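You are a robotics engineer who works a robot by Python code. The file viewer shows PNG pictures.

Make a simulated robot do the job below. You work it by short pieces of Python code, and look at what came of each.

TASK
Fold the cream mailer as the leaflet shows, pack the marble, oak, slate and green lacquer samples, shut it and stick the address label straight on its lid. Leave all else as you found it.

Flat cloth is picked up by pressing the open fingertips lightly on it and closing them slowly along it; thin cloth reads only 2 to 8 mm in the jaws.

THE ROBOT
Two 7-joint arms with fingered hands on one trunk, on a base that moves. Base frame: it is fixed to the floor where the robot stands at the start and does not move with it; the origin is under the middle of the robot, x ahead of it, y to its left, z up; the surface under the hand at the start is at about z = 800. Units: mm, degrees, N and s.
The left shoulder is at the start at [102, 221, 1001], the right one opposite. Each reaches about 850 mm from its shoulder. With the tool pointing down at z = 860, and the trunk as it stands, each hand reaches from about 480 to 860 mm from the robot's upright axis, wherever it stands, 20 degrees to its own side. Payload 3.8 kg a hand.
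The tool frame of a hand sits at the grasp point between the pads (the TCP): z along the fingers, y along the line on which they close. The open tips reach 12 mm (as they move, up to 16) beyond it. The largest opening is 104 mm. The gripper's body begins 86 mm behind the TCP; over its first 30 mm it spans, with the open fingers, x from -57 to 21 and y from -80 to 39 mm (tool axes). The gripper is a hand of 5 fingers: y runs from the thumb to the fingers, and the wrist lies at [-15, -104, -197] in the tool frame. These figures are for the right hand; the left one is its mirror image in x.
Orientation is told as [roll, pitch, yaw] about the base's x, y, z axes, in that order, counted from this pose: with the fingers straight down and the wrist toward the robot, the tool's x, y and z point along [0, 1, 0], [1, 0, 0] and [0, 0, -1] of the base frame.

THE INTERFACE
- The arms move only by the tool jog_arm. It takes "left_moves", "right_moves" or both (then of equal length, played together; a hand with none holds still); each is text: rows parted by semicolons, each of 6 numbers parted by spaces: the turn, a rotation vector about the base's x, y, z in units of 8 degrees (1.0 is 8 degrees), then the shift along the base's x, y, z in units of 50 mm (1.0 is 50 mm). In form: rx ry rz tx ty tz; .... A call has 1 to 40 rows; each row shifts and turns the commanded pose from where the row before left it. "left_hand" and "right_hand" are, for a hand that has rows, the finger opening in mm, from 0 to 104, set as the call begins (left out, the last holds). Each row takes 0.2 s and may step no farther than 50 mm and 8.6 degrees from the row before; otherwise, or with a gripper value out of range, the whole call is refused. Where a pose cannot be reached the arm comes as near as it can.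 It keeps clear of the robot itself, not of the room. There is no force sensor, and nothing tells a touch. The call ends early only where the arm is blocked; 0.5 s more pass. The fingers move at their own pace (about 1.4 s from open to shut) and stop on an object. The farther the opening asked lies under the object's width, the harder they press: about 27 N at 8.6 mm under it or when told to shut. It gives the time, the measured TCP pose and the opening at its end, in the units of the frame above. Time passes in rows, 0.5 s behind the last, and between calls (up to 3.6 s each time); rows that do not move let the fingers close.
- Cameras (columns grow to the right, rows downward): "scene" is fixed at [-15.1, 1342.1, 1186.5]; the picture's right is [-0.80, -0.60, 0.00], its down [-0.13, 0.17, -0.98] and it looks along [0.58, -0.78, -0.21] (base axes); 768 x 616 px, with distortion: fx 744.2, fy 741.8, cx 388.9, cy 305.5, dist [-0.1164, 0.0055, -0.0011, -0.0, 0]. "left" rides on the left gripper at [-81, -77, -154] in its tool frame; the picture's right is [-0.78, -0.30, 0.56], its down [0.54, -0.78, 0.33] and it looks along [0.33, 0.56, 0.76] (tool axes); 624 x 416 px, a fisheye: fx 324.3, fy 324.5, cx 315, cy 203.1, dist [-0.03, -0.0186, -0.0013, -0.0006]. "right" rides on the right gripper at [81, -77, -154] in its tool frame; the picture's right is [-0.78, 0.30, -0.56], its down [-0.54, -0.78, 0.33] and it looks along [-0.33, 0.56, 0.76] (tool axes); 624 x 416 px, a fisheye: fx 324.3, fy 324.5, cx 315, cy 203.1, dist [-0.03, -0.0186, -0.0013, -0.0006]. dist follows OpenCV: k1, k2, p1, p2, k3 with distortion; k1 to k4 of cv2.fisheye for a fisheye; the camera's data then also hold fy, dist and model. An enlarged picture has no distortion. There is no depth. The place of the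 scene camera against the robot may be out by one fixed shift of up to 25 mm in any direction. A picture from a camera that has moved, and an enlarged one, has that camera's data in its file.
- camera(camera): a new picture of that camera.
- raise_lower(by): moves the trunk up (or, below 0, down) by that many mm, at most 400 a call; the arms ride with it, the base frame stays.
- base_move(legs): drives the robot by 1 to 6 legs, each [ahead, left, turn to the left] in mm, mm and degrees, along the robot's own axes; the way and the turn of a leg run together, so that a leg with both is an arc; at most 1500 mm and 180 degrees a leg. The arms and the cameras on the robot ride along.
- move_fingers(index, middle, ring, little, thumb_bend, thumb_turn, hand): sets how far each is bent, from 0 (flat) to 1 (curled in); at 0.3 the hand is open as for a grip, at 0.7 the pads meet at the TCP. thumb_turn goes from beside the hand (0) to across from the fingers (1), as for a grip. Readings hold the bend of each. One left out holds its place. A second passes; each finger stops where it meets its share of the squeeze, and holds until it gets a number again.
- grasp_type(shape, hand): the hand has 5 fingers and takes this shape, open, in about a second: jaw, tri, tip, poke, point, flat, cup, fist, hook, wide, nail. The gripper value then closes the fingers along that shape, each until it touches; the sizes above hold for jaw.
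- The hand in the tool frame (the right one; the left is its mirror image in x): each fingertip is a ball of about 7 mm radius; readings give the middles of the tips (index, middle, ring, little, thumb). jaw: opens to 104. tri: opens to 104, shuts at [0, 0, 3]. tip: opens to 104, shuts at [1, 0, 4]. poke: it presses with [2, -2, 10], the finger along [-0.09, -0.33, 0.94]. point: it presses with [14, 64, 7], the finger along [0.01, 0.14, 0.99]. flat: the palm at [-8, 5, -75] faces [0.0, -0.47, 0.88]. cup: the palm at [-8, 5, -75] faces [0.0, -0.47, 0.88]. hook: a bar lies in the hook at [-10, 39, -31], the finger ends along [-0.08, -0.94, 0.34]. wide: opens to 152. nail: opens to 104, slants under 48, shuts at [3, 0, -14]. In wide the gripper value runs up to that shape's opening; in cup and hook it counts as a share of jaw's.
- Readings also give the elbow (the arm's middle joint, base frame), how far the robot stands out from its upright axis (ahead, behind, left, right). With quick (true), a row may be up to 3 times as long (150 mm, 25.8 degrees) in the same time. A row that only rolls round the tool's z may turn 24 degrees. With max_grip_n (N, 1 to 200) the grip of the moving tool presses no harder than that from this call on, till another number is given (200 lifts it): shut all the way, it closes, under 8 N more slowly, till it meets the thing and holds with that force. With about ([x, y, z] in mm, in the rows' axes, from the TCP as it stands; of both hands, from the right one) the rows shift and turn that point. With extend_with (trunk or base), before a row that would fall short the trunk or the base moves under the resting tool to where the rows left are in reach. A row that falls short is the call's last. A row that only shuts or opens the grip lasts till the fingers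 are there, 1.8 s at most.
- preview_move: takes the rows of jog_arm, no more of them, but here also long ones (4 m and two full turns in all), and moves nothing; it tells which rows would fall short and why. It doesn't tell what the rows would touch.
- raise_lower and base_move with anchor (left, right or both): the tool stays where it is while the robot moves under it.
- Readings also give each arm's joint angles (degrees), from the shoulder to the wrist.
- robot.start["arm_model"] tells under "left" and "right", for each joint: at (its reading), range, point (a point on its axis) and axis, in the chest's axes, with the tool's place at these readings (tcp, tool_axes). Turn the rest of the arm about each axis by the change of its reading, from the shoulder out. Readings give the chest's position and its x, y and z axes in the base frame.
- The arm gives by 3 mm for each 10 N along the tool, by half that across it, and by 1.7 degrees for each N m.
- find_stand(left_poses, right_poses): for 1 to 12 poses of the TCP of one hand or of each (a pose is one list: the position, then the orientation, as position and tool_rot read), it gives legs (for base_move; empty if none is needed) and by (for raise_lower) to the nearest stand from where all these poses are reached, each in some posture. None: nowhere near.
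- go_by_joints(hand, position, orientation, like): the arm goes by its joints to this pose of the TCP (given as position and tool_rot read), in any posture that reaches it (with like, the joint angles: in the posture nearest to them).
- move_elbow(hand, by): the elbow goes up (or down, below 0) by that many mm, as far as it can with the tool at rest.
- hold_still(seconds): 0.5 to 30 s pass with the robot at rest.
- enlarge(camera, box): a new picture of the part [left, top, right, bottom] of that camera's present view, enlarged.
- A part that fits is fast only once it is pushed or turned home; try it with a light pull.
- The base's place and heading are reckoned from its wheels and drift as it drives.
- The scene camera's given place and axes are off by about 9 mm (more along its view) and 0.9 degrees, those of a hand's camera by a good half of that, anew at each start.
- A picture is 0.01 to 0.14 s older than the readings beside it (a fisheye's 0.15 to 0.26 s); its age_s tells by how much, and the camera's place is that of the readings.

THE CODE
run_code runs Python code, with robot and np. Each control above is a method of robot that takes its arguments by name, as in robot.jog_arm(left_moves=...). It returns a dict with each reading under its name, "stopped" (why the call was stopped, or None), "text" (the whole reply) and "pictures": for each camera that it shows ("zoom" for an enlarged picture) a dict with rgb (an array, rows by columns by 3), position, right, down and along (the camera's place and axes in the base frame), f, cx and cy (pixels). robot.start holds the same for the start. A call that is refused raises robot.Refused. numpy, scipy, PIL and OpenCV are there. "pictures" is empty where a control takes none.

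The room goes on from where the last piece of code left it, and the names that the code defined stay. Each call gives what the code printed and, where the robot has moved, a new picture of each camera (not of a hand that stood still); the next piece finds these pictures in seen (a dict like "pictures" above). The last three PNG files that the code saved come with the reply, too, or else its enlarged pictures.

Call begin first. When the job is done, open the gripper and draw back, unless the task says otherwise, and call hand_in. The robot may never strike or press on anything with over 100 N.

Request:
begin()

```text
The code runs in /workdir/runs/start0.
time_s: 0.0
left_position: [381.1, 481.4, 1077.9]
left_tool_rot: [0.0, 0.0, -0.1]
left_grip_width: 103.7
left_shape: jaw
left_bend: [0.3, 0.3, 0.3, 0.3, 0.3, 0.97]
left_fingertips: [[-6.0, 58.0, 2.9], [11.3, 59.4, 4.4], [27.7, 60.0, 0.4], [43.7, 56.6, -18.2], [0.6, -58.8, 2.3]]
left_joint angles: [26.6, 82.0, 53.9, 104.6, 89.1, -115.2, 8.9]
left_elbow: [121.5, 513.8, 985.7]
right_position: [481.4, 52.8, 1087.3]
right_tool_rot: [0.1, 0.1, 0.0]
right_grip_width: 103.8
right_shape: jaw
right_bend: [0.3, 0.3, 0.3, 0.3, 0.3, 0.97]
right_fingertips: [[6.0, 58.5, 3.1], [-10.5, 59.1, 3.9], [-27.8, 59.0, 0.1], [-43.2, 56.7, -19.5], [-0.2, -58.5, 1.1]]
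right_joint angles: [129.6, 10.1, -62.1, 92.8, -106.4, 114.8, -104.9]
right_elbow: [370.0, -246.6, 1116.2]
trunk travel left (down, up): [-100.0, 356.0]
robot x, y, heading: [1.4, 3.5, 0.0]
stands out: [557.0, 316.0, 571.0, 315.0]
chest position: [64.3, -0.2, 1014.4]
chest axes: [[0.9459, 0.0, -0.3246], [0.0, 1.0, -0.0001], [0.3246, 0.0001, 0.9459]]
at 0 s; pictures: scene, right, left
```

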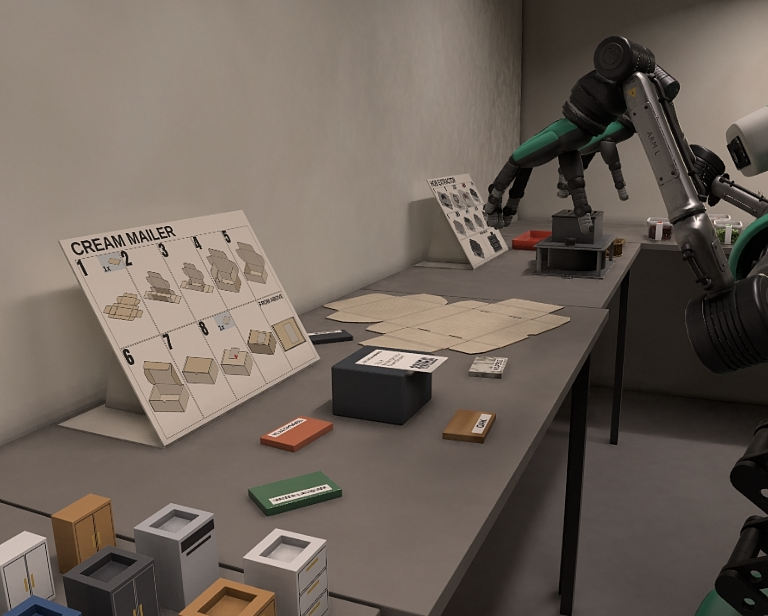

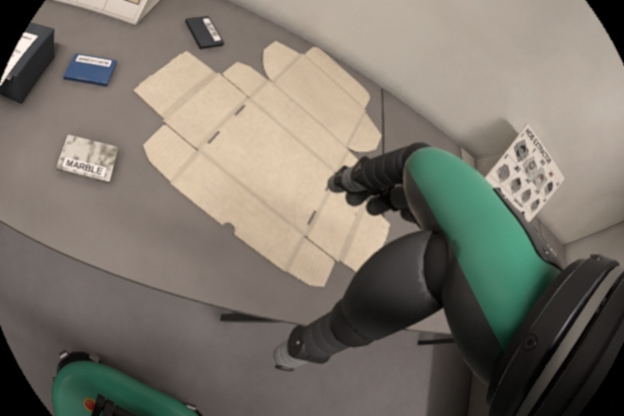

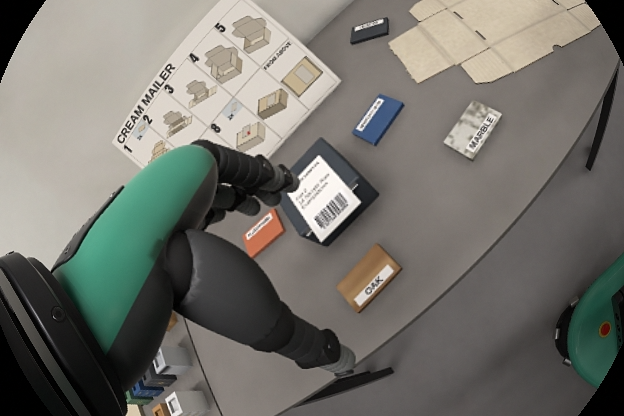

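```python
import numpy as np, json
from PIL import Image
print(robot.start.keys())
print(robot.start['arm_model'])
for k,v in robot.start['pictures'].items():
    print(k,{a:(b if a!='rgb' else b.shape) for a,b in v.items()})
r=robot.enlarge(camera='scene',box=[50,200,330,450])
print(r['text'])
Image.fromarray(r['pictures']['zoom']['rgb']).save('leaf.png')
print(r['pictures']['zoom']['rgb'].shape)
```

```text
dict_keys(['stopped', 'text', 'time_s', 'left_position', 'left_tool_rot', 'left_grip_width', 'left_shape', 'left_bend', 'left_fingertips', 'left_joint angles', 'left_elbow', 'right_position', 'right_tool_rot', 'right_grip_width', 'right_shape', 'right_bend', 'right_fingertips', 'right_joint angles', 'right_elbow', 'trunk travel left (down, up)', 'robot x, y, heading', 'stands out', 'chest position', 'chest axes', 'pictures', 'arm_model'])
{'left': {'at': [26.56, 81.99, 53.86, 104.57, 89.1, -115.17, 8.91], 'range': [[-66.0, 170.0], [-23.0, 147.0], [-147.0, 147.0], [2.0, 144.0], [-164.0, 164.0], [-115.0, 115.0], [-172.0, 172.0]], 'point': [[39.6, 151.9, 0.2], [39.6, 221.0, 0.2], [45.1, 307.7, -10.7], [62.8, 513.5, -7.2], [81.5, 527.9, 99.2], [114.6, 496.7, 317.6], [160.2, 496.6, 286.8]], 'axis': [[0.0, -1.0, -0.0001], [0.8943, 0.0, 0.4474], [-0.0623, -0.9903, 0.1246], [0.9835, -0.0822, -0.161], [-0.1485, 0.1402, -0.9789], [-0.0875, -0.9879, -0.1282], [-0.8284, 0.0006, 0.5602]], 'slides': [False, False, False, False, False, False, False], 'tcp': [277.4, 481.5, 164.9], 'tool_axes': [[0.0007, 1.0, 0.0], [0.9459, -0.0007, 0.3244], [0.3244, -0.0003, -0.9459]]}, 'right': {'at': [129.65, 10.09, -62.08, 92.75, -106.36, 114.76, -104.94], 'range': [[-66.0, 170.0], [-23.0, 147.0], [-147.0, 147.0], [2.0, 144.0], [-164.0, 164.0], [-115.0, 115.0], [-172.0, 172.0]], 'point': [[39.6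, -152.2, 0.2], [39.6, -221.2, 0.1], [106.0, -236.6, 55.2], [255.6, -246.7, 197.2], [255.1, -158.6, 261.4], [207.0, 37.1, 357.1], [252.5, 37.1, 326.2]], 'axis': [[0.0, -1.0, -0.0001], [0.6383, 0.0001, -0.7698], [0.7579, -0.1753, 0.6284], [-0.6272, -0.4611, 0.6277], [-0.2159, 0.8773, 0.4287], [-0.5414, 0.2578, -0.8002], [0.8283, 0.0003, -0.5603]], 'slides': [False, False, False, False, False, False, False], 'tcp': [369.7, 52.1, 204.3], 'tool_axes': [[-0.0003, 1.0, 0.0002], [0.946, 0.0002, 0.3243], [0.3243, 0.0002, -0.946]]}}
scene {'position': array([ -15.1, 1342.1, 1186.5]), 'right': array([-0.8024, -0.5968,  0.    ]), 'down': array([-0.1261,  0.1696, -0.9774]), 'along': array([ 0.5833, -0.7843, -0.2113]), 'f': 744.2, 'cx': 388.9, 'cy': 305.5, 'fy': 741.8, 'dist': array([-0.1164,  0.0055, -0.0011, -0.    ,  0.    ]), 'model': 'radial', 'age_s': 0.108, 'rgb': (616, 768, 3)}
right {'position': array([ 403.7,  133.6, 1242.4]), 'right': array([ 0.2965, -0.7763,  0.5563]), 'down': array([-0.777 , -0.5348, -0.3321]), 'along': array([ 0.5553, -0.3337, -0.7617]), 'f': 324.3, 'cx': 315.0, 'cy': 203.1, 'fy': 324.5, 'dist': array([-0.03  , -0.0186, -0.0013, -0.0006]), 'model': 'fisheye', 'age_s': 0.236, 'rgb': (416, 624, 3)}
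left {'position': array([ 303.6,  401.4, 1233.5]), 'right': array([-0.2969, -0.7752, -0.5575]), 'down': array([-0.7771,  0.5355, -0.3307]), 'along': array([ 0.555 ,  0.335 , -0.7615]), 'f': 324.3, 'cx': 315.0, 'cy': 203.1, 'fy': 324.5, 'dist': array([-0.03  , -0.0186, -0.0013, -0.0006]), 'model': 'fisheye', 'age_s': 0.191, 'rgb': (416, 624, 3)}
2.38 times; it has an f, cx and cy of its own
(614, 768, 3)
at 0 s; pictures: leaf.png
```

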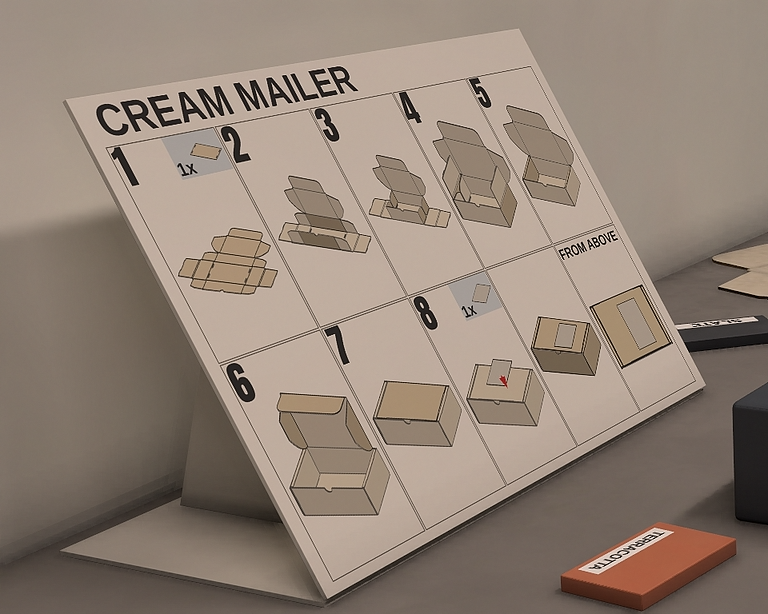

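```python
def zoom(cam,box,name=None):
    r=robot.enlarge(camera=cam,box=list(map(int,box)))
    p=r['pictures']['zoom']
    if name: Image.fromarray(p['rgb']).save(name)
    return p
zoom('scene',[90,255,200,345],'a.png')
zoom('scene',[170,225,280,315],'b.png')
zoom('scene',[125,335,235,425],'c.png')
```

```text
at 0 s; pictures: a.png, b.png, c.png
```

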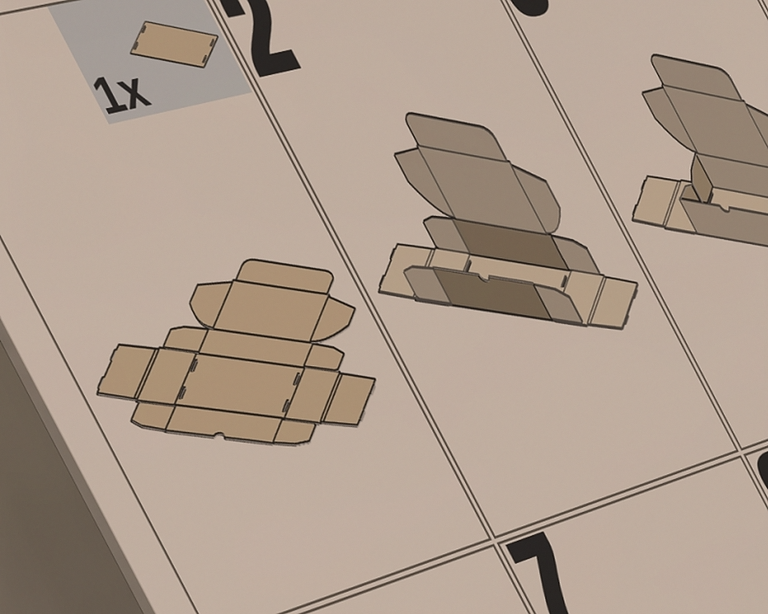

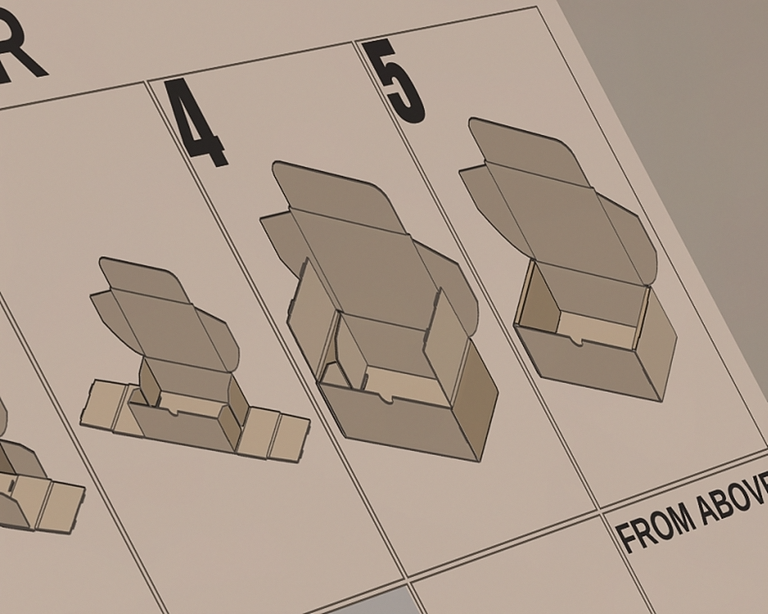

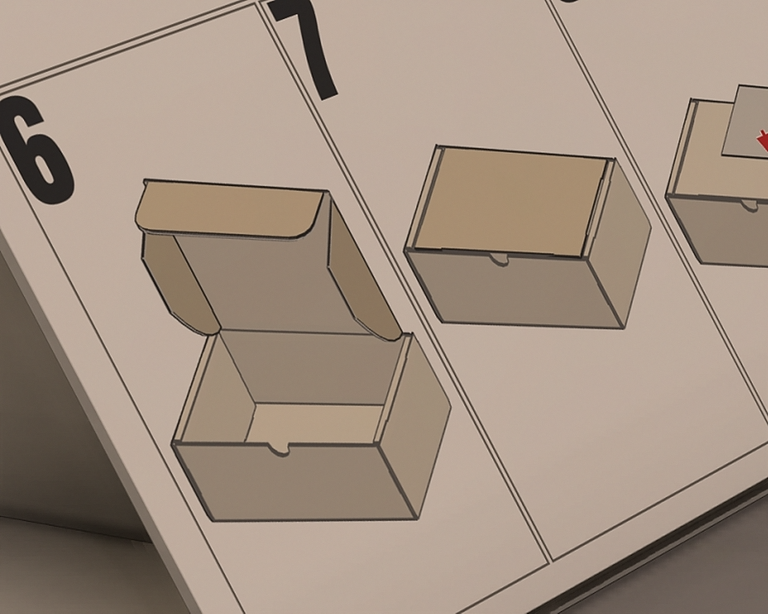

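```python
zoom('scene',[210,295,320,385],'a.png')
zoom('right',[120,30,400,300],'b.png')
zoom('left',[100,0,360,180],'c.png')
```

```text
at 0 s; pictures: a.png, b.png, c.png
```

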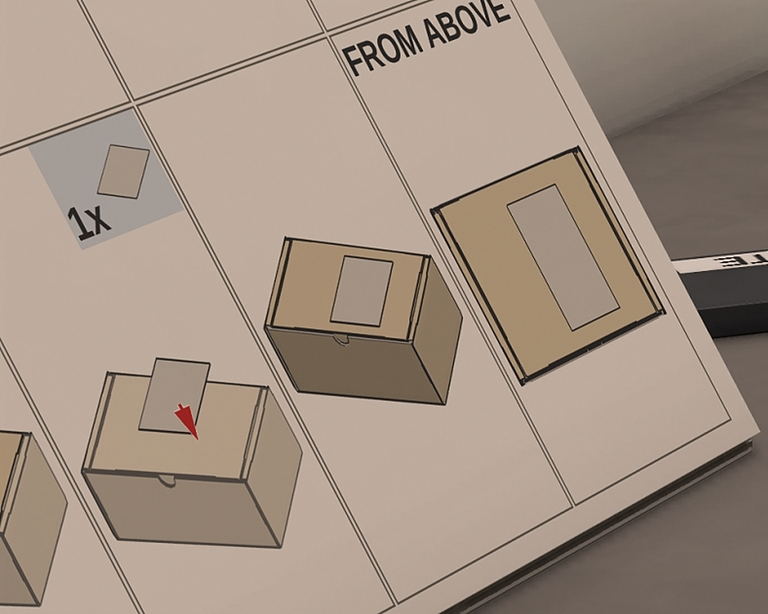

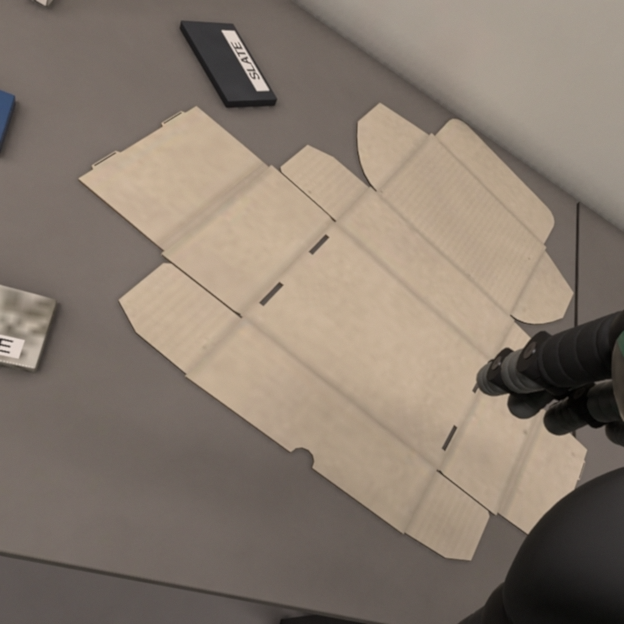

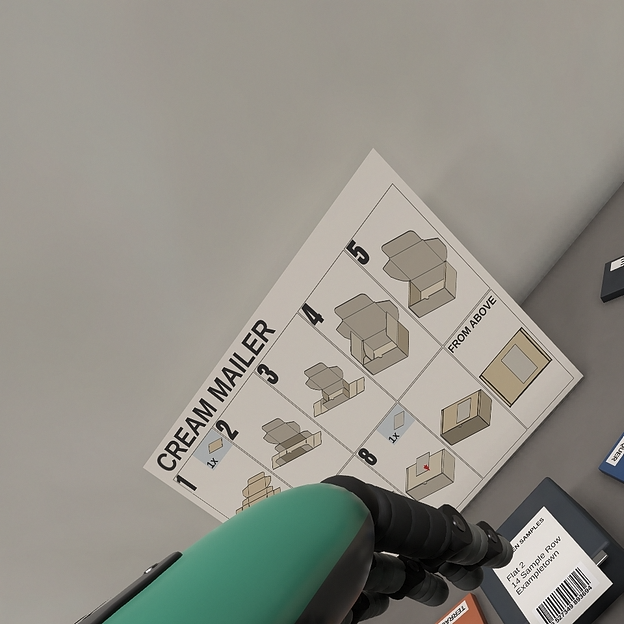

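```python
import cv2
from scipy.spatial.transform import Rotation as Rot
def proj(p,P):
    P=np.asarray(P,float); sh=P.shape[:-1]; P=P.reshape(-1,3)
    d=P-p['position']
    x=d@p['right']; y=d@p['down']; z=d@p['along']
    m=p.get('model',None); fy=p.get('fy',p['f'])
    if m=='fisheye':
        r=np.hypot(x,y); th=np.arctan2(r,z); k=p['dist']
        td=th*(1+k[0]*th**2+k[1]*th**4+k[2]*th**6+k[3]*th**8)
        s=td/np.maximum(r,1e-9); u=x*s; v=y*s
        u[th>1.4]=1e4
    else:
        zz=np.where(z>1e-6,z,1e-6); u=x/zz; v=y/zz
        if m=='radial':
            k=p['dist']; r2=u*u+v*v; bad=r2>1.5
            f=1+k[0]*r2+k[1]*r2**2+k[4]*r2**3
            u,v=u*f+2*k[2]*u*v+k[3]*(r2+2*u*u), v*f+k[2]*(r2+2*v*v)+2*k[3]*u*v
            u[bad]=1e4
    return np.stack([u*p['f']+p['cx'],v*fy+p['cy']],-1).reshape(*sh,2)
def ray(p,uv):
    fy=p.get('fy',p['f']); m=p.get('model',None)
    u=(uv[0]-p['cx'])/p['f']; v=(uv[1]-p['cy'])/fy
    if m=='fisheye':
        td=np.hypot(u,v); th=td; k=p['dist']
        for i in range(30): th=td/(1+k[0]*th**2+k[1]*th**4+k[2]*th**6+k[3]*th**8)
        d=np.array([u/max(td,1e-9)*np.sin(th),v/max(td,1e-9)*np.sin(th),np.cos(th)])
    elif m=='radial':
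        k=p['dist']; a,b=u,v
        for i in range(30):
            r2=a*a+b*b; f=1+k[0]*r2+k[1]*r2**2+k[4]*r2**3
            a,b=(u-2*k[2]*a*b-k[3]*(r2+2*a*a))/f,(v-k[2]*(r2+2*b*b)-2*k[3]*a*b)/f
        d=np.array([a,b,1])
    else: d=np.array([u,v,1])
    D=d[0]*p['right']+d[1]*p['down']+d[2]*p['along']
    return D/np.linalg.norm(D)
def onz(p,uv,z=800):
    d=ray(p,uv); t=(z-p['position'][2])/d[2]; return p['position']+t*d
def tri(obs):
    A=np.zeros((3,3));b=np.zeros(3)
    for p,uv in obs:
        d=ray(p,uv); M=np.eye(3)-np.outer(d,d); A+=M; b+=M@p['position']
    X=np.linalg.solve(A,b)
    return X,[round(float(np.linalg.norm(np.cross(X-p['position'],ray(p,uv)))),1) for p,uv in obs]
def ortho(p,xr,yr,z=800,s=2.0,name=None,grid=50):
    # up = +x, left = +y
    H=int((xr[1]-xr[0])*s); W=int((yr[1]-yr[0])*s)
    X=xr[1]-(np.arange(H)+.5)/s; Y=yr[1]-(np.arange(W)+.5)/s
    P=np.stack(list(np.meshgrid(X,Y,indexing='ij'))+[np.full((H,W),float(z))],-1)
    uv=proj(p,P).astype(np.float32)
    im=cv2.remap(np.ascontiguousarray(p['rgb']),uv[...,0],uv[...,1],cv2.INTER_CUBIC)
    if grid:
        ov=im.copy()
        for x in range(int(np.ceil(xr[0]/grid)*grid),int(xr[1])+1,grid):
            r=int((xr[1]-x)*s); cv2.line(ov,(0,r),(W,r),(0,255,255),1); cv2.putText(im,str(x),(2,r-2),0,0.4,(255,255,0),1);cv2.putText(ov,str(x),(2,r-2),0,0.4,(255,255,0),1)
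        for y in range(int(np.ceil(yr[0]/grid)*grid),int(yr[1])+1,grid):
            c=int((yr[1]-y)*s); cv2.line(ov,(c,0),(c,H),(0,255,255),1); cv2.putText(im,str(y),(c+2,12),0,0.4,(255,255,0),1);cv2.putText(ov,str(y),(c+2,12),0,0.4,(255,255,0),1)
        im=cv2.addWeighted(im,0.75,ov,0.25,0)
    if name: Image.fromarray(im).save(name)
    return im
S0=robot.start['pictures']
ortho(S0['right'],(300,950),(-300,500),s=1.4,name='a.png')
ortho(S0['left'],(300,950),(0,950),s=1.3,name='b.png')
ortho(S0['scene'],(300,950),(-300,1000),s=1,name='c.png')
```

```text
at 0 s; pictures: a.png, b.png, c.png
```

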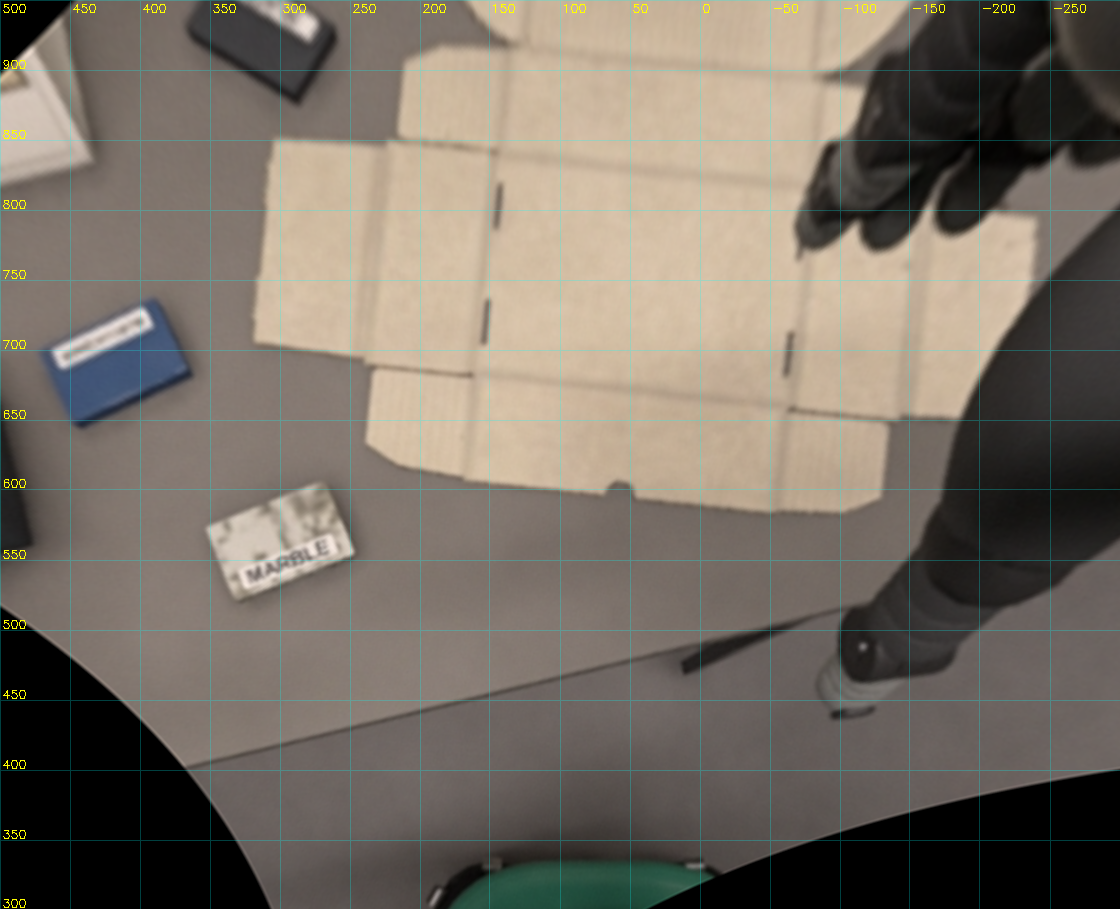

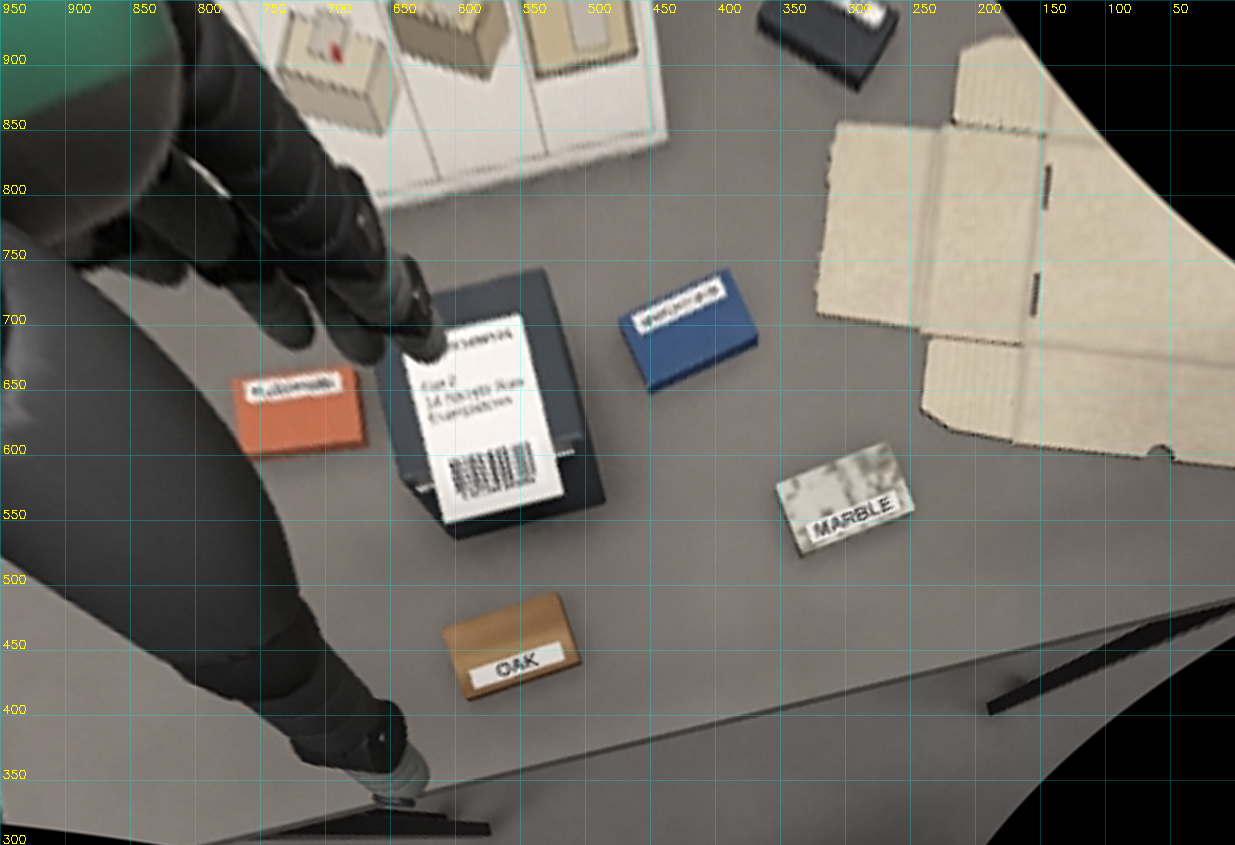

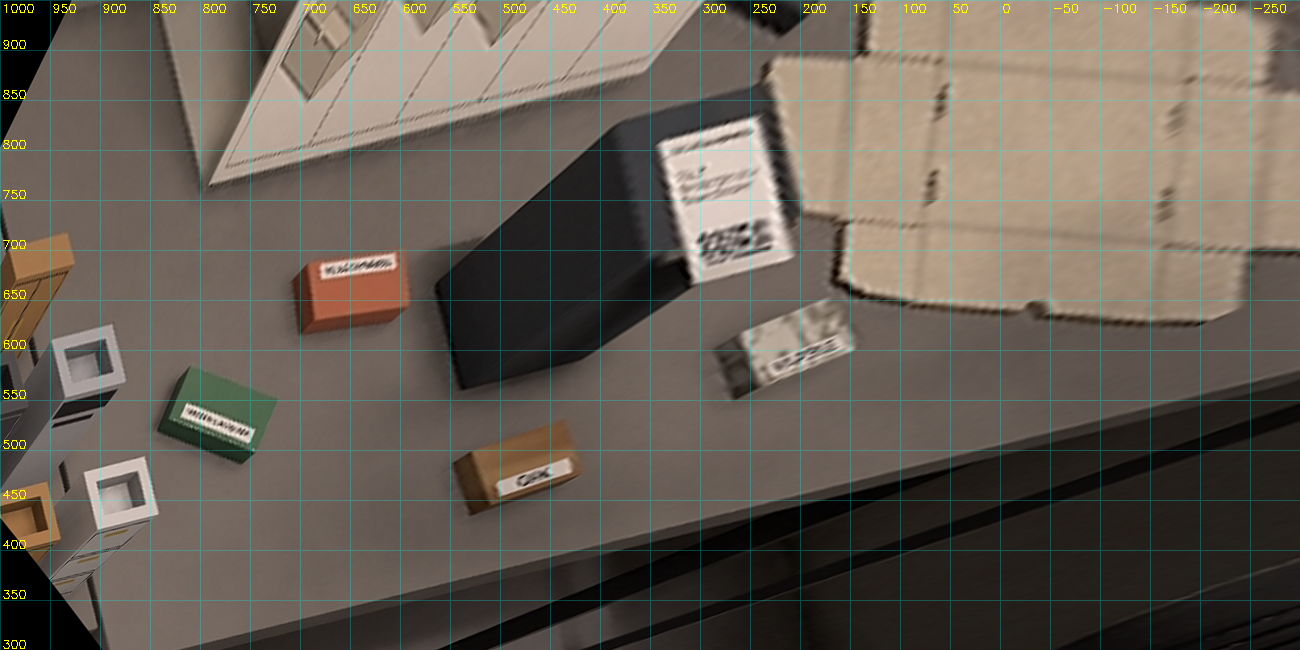

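```python
zoom('scene',[315,270,450,370],'a.png')
zoom('scene',[440,270,580,370],'b.png')
zoom('scene',[320,330,460,440],'c.png')
```

```text
at 0 s; pictures: a.png, b.png, c.png
```

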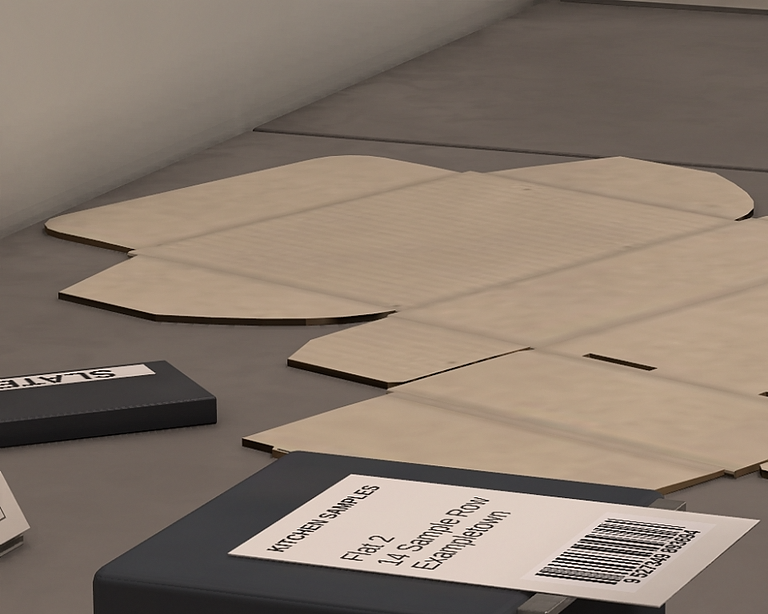

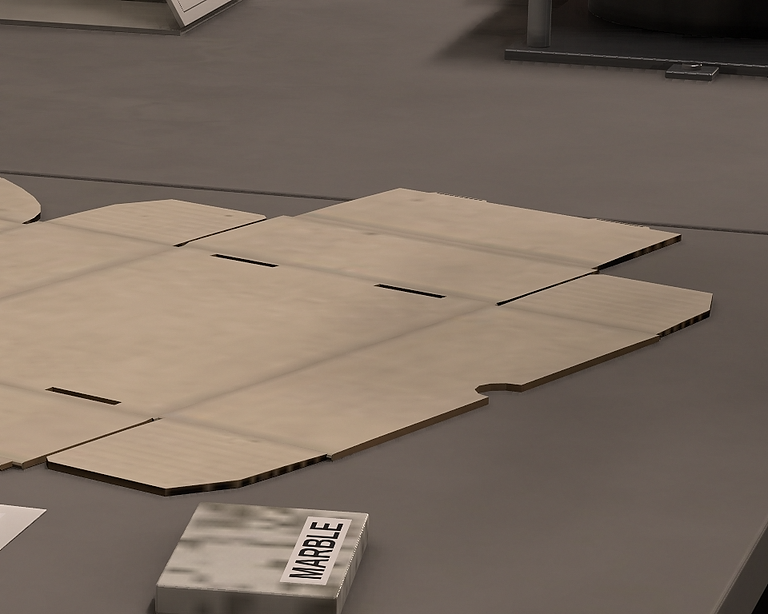

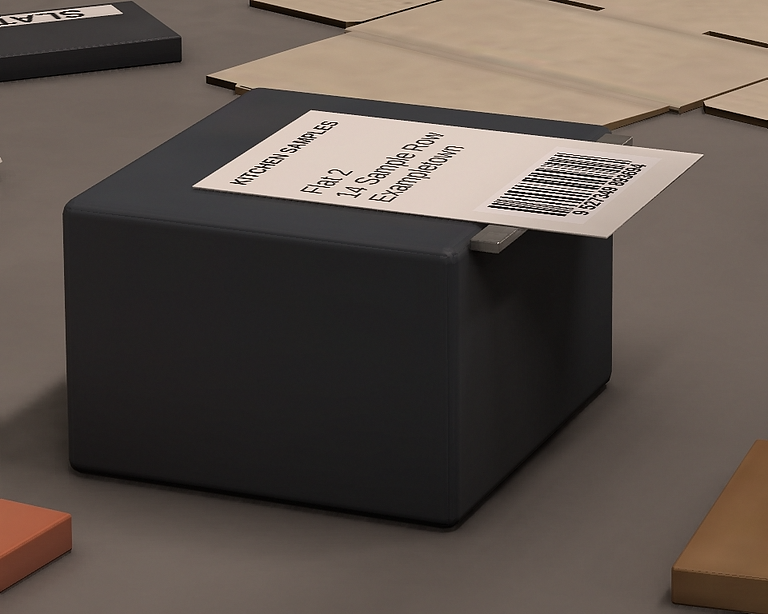

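```python
import time
R0=np.array([[0,1,0],[1,0,0],[0,0,-1]],float).T  # columns: tool x,y,z in base
def rpy2R(r): return Rot.from_euler('xyz',r,degrees=True).as_matrix()@R0
def R2rpy(R): return Rot.from_matrix(R@R0.T).as_euler('xyz',degrees=True)
ST=dict(robot.start)
def upd(r):
    for k,v in r.items():
        if k not in('pictures',): ST[k]=v
    return r
def pose(h): return np.array(ST[h+'_position'],float), rpy2R(ST[h+'_tool_rot'])
for h in ('left','right'):
    p,R=pose(h); c=S0[h]
    print(h,R.T@(c['position']-p),R.T@c['right'],R.T@c['down'],R.T@c['along'])
zl=zoom('left',[380,0,620,170],'a.png')
zr=zoom('right',[40,50,280,210],'b.png')
print({k:v for k,v in zl.items() if k!='rgb'},zl['rgb'].shape)
r=robot.preview_move(right_moves='0 0 0 2 0 0; 0 0 0 0 0 -4')
print(r)
```

```text
left [ -80.1351411   -77.36025569 -155.6       ] [-0.77571701 -0.29554657  0.5575    ] [ 0.53414289 -0.77803344  0.3307    ] [0.33596815 0.55441447 0.7615    ]
right [  81.07034026  -77.97058209 -154.8228932 ] [-0.77532699  0.29552862 -0.55817069] [-0.53538117 -0.77641919  0.3325217 ] [-0.33502721  0.55662857  0.76014608]
{'position': array([ 303.6,  401.4, 1233.5]), 'right': array([-0.2969, -0.7752, -0.5575]), 'down': array([-0.7771,  0.5355, -0.3307]), 'along': array([ 0.555 ,  0.335 , -0.7615]), 'f': 305.8, 'cx': -32.0, 'cy': 655.7, 'age_s': 0.191} (624, 624, 3)
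{'stopped': None, 'text': 'every row is in reach\nright fingertips at the last pose, as now bent (base frame): [[638.0, 58.0, 884.0], [639.0, 41.0, 883.0], [639.0, 24.0, 887.0], [637.0, 9.0, 906.0], [521.0, 52.0, 885.0]]', 'every row is in reach': '', 'right fingertips at the last pose, as now bent (base frame)': [[638.0, 58.0, 884.0], [639.0, 41.0, 883.0], [639.0, 24.0, 887.0], [637.0, 9.0, 906.0], [521.0, 52.0, 885.0]], 'pictures': {}}
at 0 s; pictures: scene, a.png, b.png
```

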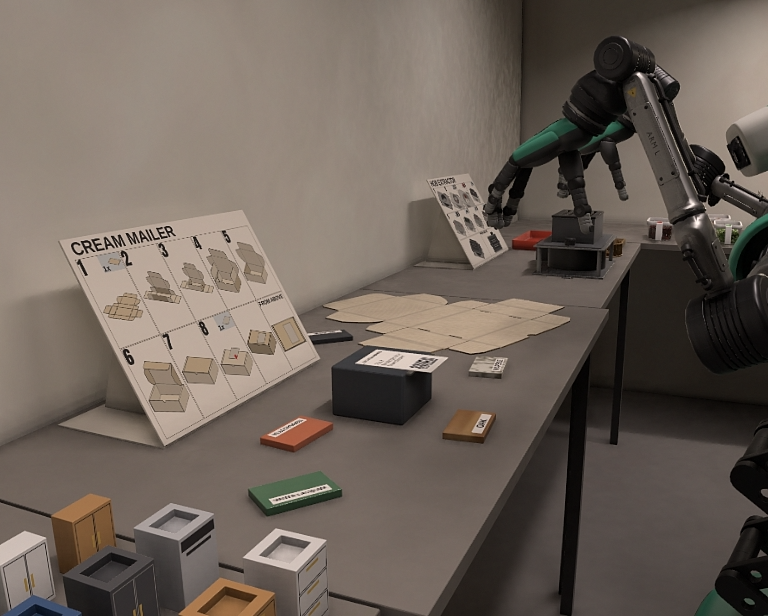

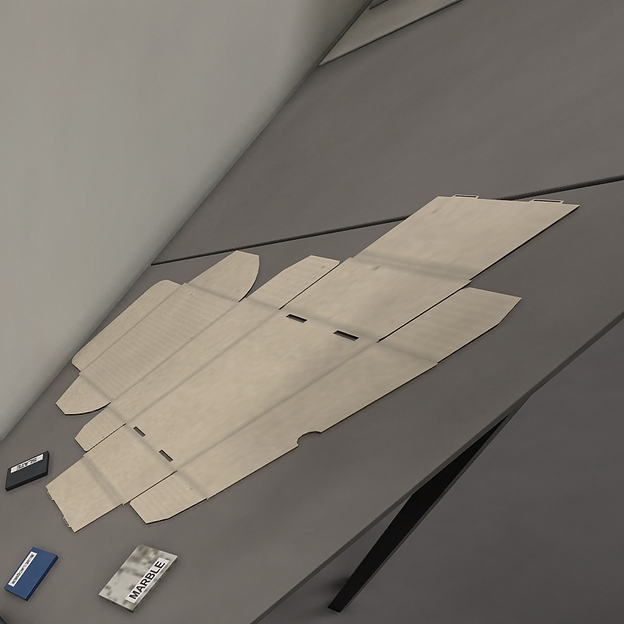

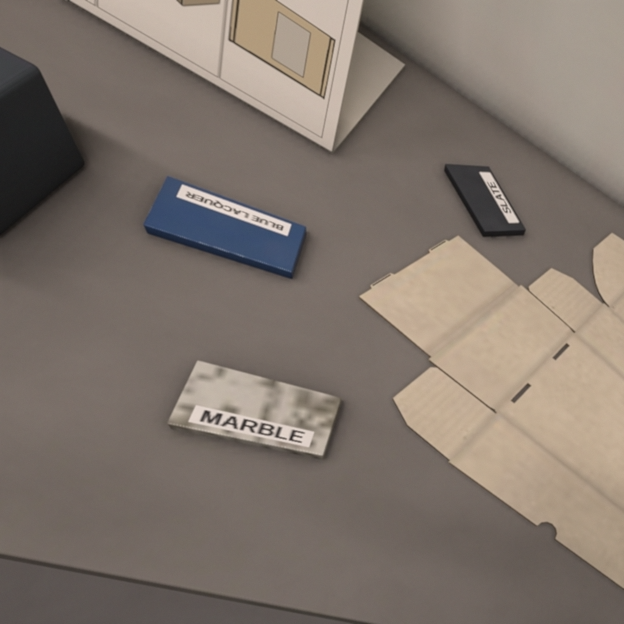

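```python
CMD={h:pose(h) for h in ('left','right')}
def brief(r=None):
    r=r or ST
    s='t=%.1f stop=%s'%(ST['time_s'],r.get('stopped'))
    for h in ('left','right'):
        p,R=pose(h); dp=p-CMD[h][0]; da=np.degrees(Rot.from_matrix(R@CMD[h][1].T).as_rotvec())
        s+='\n %s p=%s rot=%s w=%s err=%s aerr=%s'%(h[0],ST[h+'_position'],ST[h+'_tool_rot'],ST[h+'_grip_width'],np.round(dp,1),np.round(da,1))
    print(s)
r=upd(robot.grasp_type(shape='nail',hand='left'))
print(r['text'])
r=upd(robot.jog_arm(left_moves='0 0 0 0 0 0',left_hand=30))
print(r['text'])
def zoomat(cam,P,half,name=None,pic=None):
    p=pic or robot.camera(camera=cam)['pictures'][cam]
    uv=proj(p,np.array(P,float)); H,W=p['rgb'].shape[:2]
    hx=half; hy=half*(H/W if cam=='scene' else 1)
    x=np.clip(uv[0],hx,W-hx); y=np.clip(uv[1],hy,H-hy)
    return zoom(cam,[x-hx,y-hy,x+hx,y+hy],name)
zoomat('scene',pose('left')[0]+[0,0,20],70,'a.png')
zoomat('left',pose('left')[0],70,'b.png')
```

```text
time_s: 0.9
left_position: [381.0, 481.4, 1078.0]
left_tool_rot: [0.0, 0.0, -0.1]
left_grip_width: 103.4
left_shape: nail
left_bend: [0.31, 0.9, 0.92, 0.92, 0.3, 0.97]
left_fingertips: [[-1.1, 58.6, 3.2], [9.3, -4.1, -41.3], [24.9, -7.2, -49.8], [37.0, -8.1, -56.1], [0.6, -58.8, 2.3]]
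left_joint angles: [26.6, 82.0, 53.9, 104.6, 89.1, -115.2, 8.9]
left_elbow: [121.5, 513.8, 985.7]
right_position: [481.3, 52.8, 1087.3]
right_tool_rot: [0.1, 0.1, 0.0]
right_grip_width: 103.8
right_shape: jaw
right_bend: [0.3, 0.3, 0.3, 0.3, 0.3, 0.97]
right_fingertips: [[6.0, 58.5, 3.1], [-10.5, 59.1, 3.9], [-27.8, 59.0, 0.1], [-43.2, 56.7, -19.5], [-0.2, -58.5, 1.1]]
right_joint angles: [129.6, 10.1, -62.1, 92.8, -106.4, 114.8, -104.9]
right_elbow: [370.0, -246.6, 1116.2]
trunk travel left (down, up): [-100.0, 356.0]
robot x, y, heading: [1.4, 3.5, 0.0]
stands out: [557.0, 316.0, 571.0, 315.0]
chest position: [64.3, -0.2, 1014.4]
chest axes: [[0.9459, 0.0, -0.3245], [0.0, 1.0, -0.0001], [0.3245, 0.0001, 0.9459]]
time_s: 2.8
left_position: [381.1, 481.4, 1078.0]
left_tool_rot: [0.0, 0.0, -0.1]
left_grip_width: 29.8
left_shape: nail
left_bend: [0.71, 0.94, 0.95, 0.97, 0.5, 1.0]
left_fingertips: [[-1.8, 21.7, -13.2], [8.9, -3.5, -47.5], [24.8, -6.0, -54.9], [37.0, -7.7, -62.9], [-1.9, -21.5, -15.0]]
left_joint angles: [26.6, 82.0, 53.9, 104.6, 89.1, -115.2, 8.9]
left_elbow: [121.5, 513.8, 985.7]
right_position: [481.4, 52.8, 1087.3]
right_tool_rot: [0.1, 0.1, 0.0]
right_grip_width: 103.8
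right_shape: jaw
right_bend: [0.3, 0.3, 0.3, 0.3, 0.3, 0.97]
right_fingertips: [[6.0, 58.5, 3.1], [-10.5, 59.1, 3.9], [-27.8, 59.0, 0.1], [-43.2, 56.7, -19.5], [-0.2, -58.5, 1.1]]
right_joint angles: [129.6, 10.1, -62.1, 92.8, -106.4, 114.8, -104.9]
right_elbow: [370.0, -246.6, 1116.2]
left joints allow a turn about the tool's z of: [90.0, -20.0]
trunk travel left (down, up): [-100.0, 356.0]
robot x, y, heading: [1.4, 3.5, 0.0]
stands out: [557.0, 316.0, 571.0, 315.0]
chest position: [64.3, -0.2, 1014.4]
chest axes: [[0.9459, 0.0, -0.3245], [0.0, 1.0, -0.0001], [0.3245, 0.0001, 0.9459]]
at 3 s; pictures: scene, left, a.png, b.png
```

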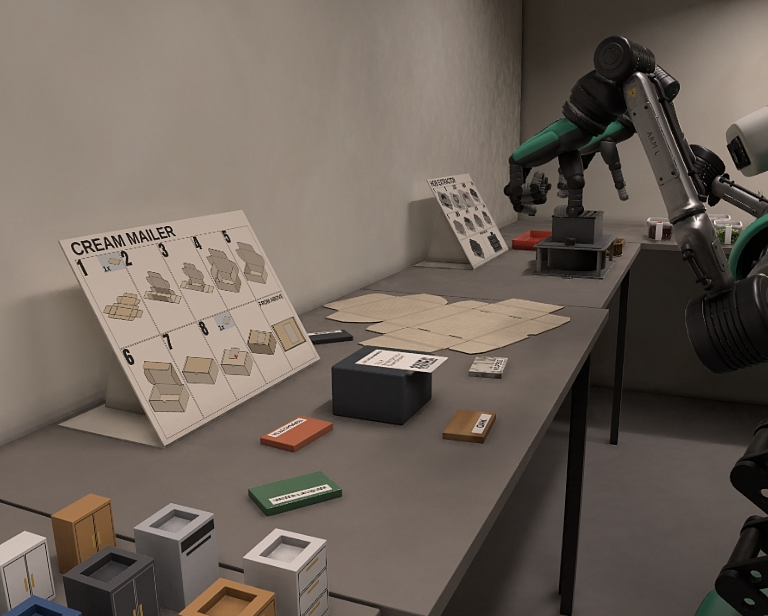

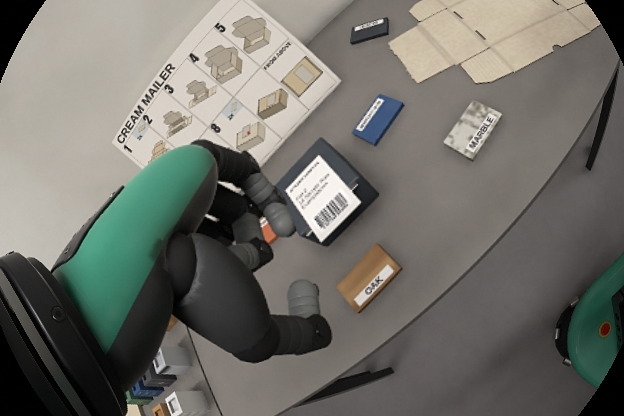

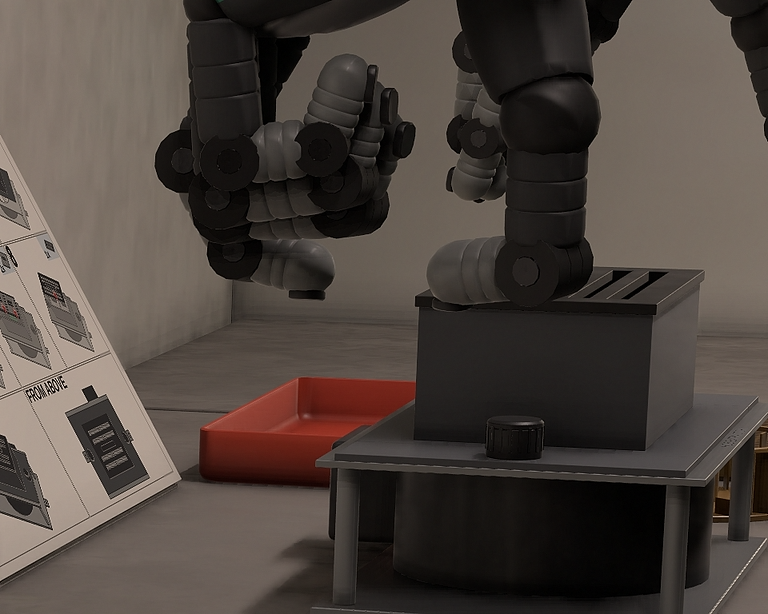

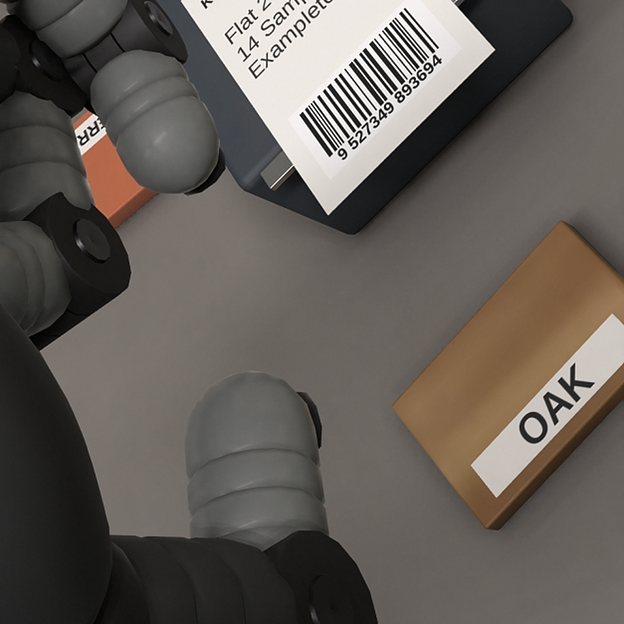

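```python
ims=[]
sc=S0['scene']
def handshot(label):
    p=zoomat('scene',pose('left')[0]+[-10,0,70],110,pic=sc)
    im=cv2.resize(p['rgb'],(520,416)).copy()
    im=np.clip(255*(im/255.)**0.6,0,255).astype(np.uint8)
    cv2.putText(im,label,(5,20),0,0.7,(255,255,0),2); ims.append(im)
    print(label,ST['left_bend'],ST['left_fingertips'])
for w in (47,0):
    upd(robot.jog_arm(left_moves='0 0 0 0 0 0',left_hand=w)); handshot('nail %d'%w)
for s in ('poke','point','flat','hook','tip','jaw','cup'):
    upd(robot.grasp_type(shape=s,hand='left')); handshot(s)
def montage(ims,n,name):
    while len(ims)%n: ims=ims+[np.zeros_like(ims[0])]
    Image.fromarray(np.vstack([np.hstack(ims[i:i+n]) for i in range(0,len(ims),n)])).save(name)
montage(ims,3,'a.png')
upd(robot.grasp_type(shape='jaw',hand='left'))
```

```text
nail 47 [0.6, 0.93, 0.95, 0.96, 0.39, 1.0] [[-1.1, 30.1, -14.1], [9.1, -4.1, -47.0], [24.8, -6.0, -54.9], [36.2, -8.5, -62.2], [-0.7, -30.9, -14.1]]
nail 0 [0.76, 0.93, 0.95, 0.96, 0.51, 1.0] [[-3.5, 3.7, -12.6], [9.1, -4.1, -47.0], [24.8, -6.0, -54.9], [37.1, -8.3, -61.5], [-2.5, -8.4, -13.3]]
poke [0.7, 0.92, 0.94, 0.92, 1.0, 0.9] [[-1.4, 0.8, 2.2], [8.8, -3.5, -46.1], [25.3, -7.2, -53.6], [38.8, -8.5, -56.2], [-13.3, 0.0, -37.0]]
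point [0.28, 0.96, 0.96, 0.95, 0.98, 0.59] [[-13.6, 64.3, -1.5], [9.5, -7.6, -52.7], [24.8, -9.8, -55.2], [36.6, -10.5, -59.6], [-19.7, 32.8, -25.9]]
flat [0.01, 0.04, 0.09, 0.15, 0.34, 0.13] [[-11.3, 94.8, -23.5], [10.4, 100.0, -13.0], [32.1, 87.2, -14.7], [56.0, 66.7, -28.5], [-41.1, 56.1, -47.0]]
hook [0.55, 0.47, 0.53, 0.61, 0.73, 0.16] [[-9.5, 36.4, -14.8], [10.5, 42.3, -8.6], [28.6, 34.9, -13.6], [46.9, 25.6, -26.5], [-48.1, 49.4, -42.6]]
tip [0.3, 0.9, 0.93, 0.93, 0.32, 0.94] [[-1.0, 58.2, 3.0], [8.8, -2.1, -43.2], [25.3, -6.2, -53.2], [38.3, -7.2, -54.9], [-6.3, -55.0, 3.0]]
jaw [0.33, 0.32, 0.37, 0.42, 0.3, 0.97] [[-5.3, 54.2, 4.1], [11.2, 56.4, 4.5], [27.7, 48.4, 2.6], [42.4, 45.4, -13.8], [-0.4, -58.3, 2.0]]
cup [0.0, 0.0, 0.0, 0.0, 0.34, 0.34] [[-18.7, 98.0, -27.8], [9.5, 106.8, -19.9], [38.1, 99.9, -26.2], [61.4, 75.3, -35.9], [-55.9, 34.5, -30.9]]
at 16 s; pictures: scene, left, a.png
```

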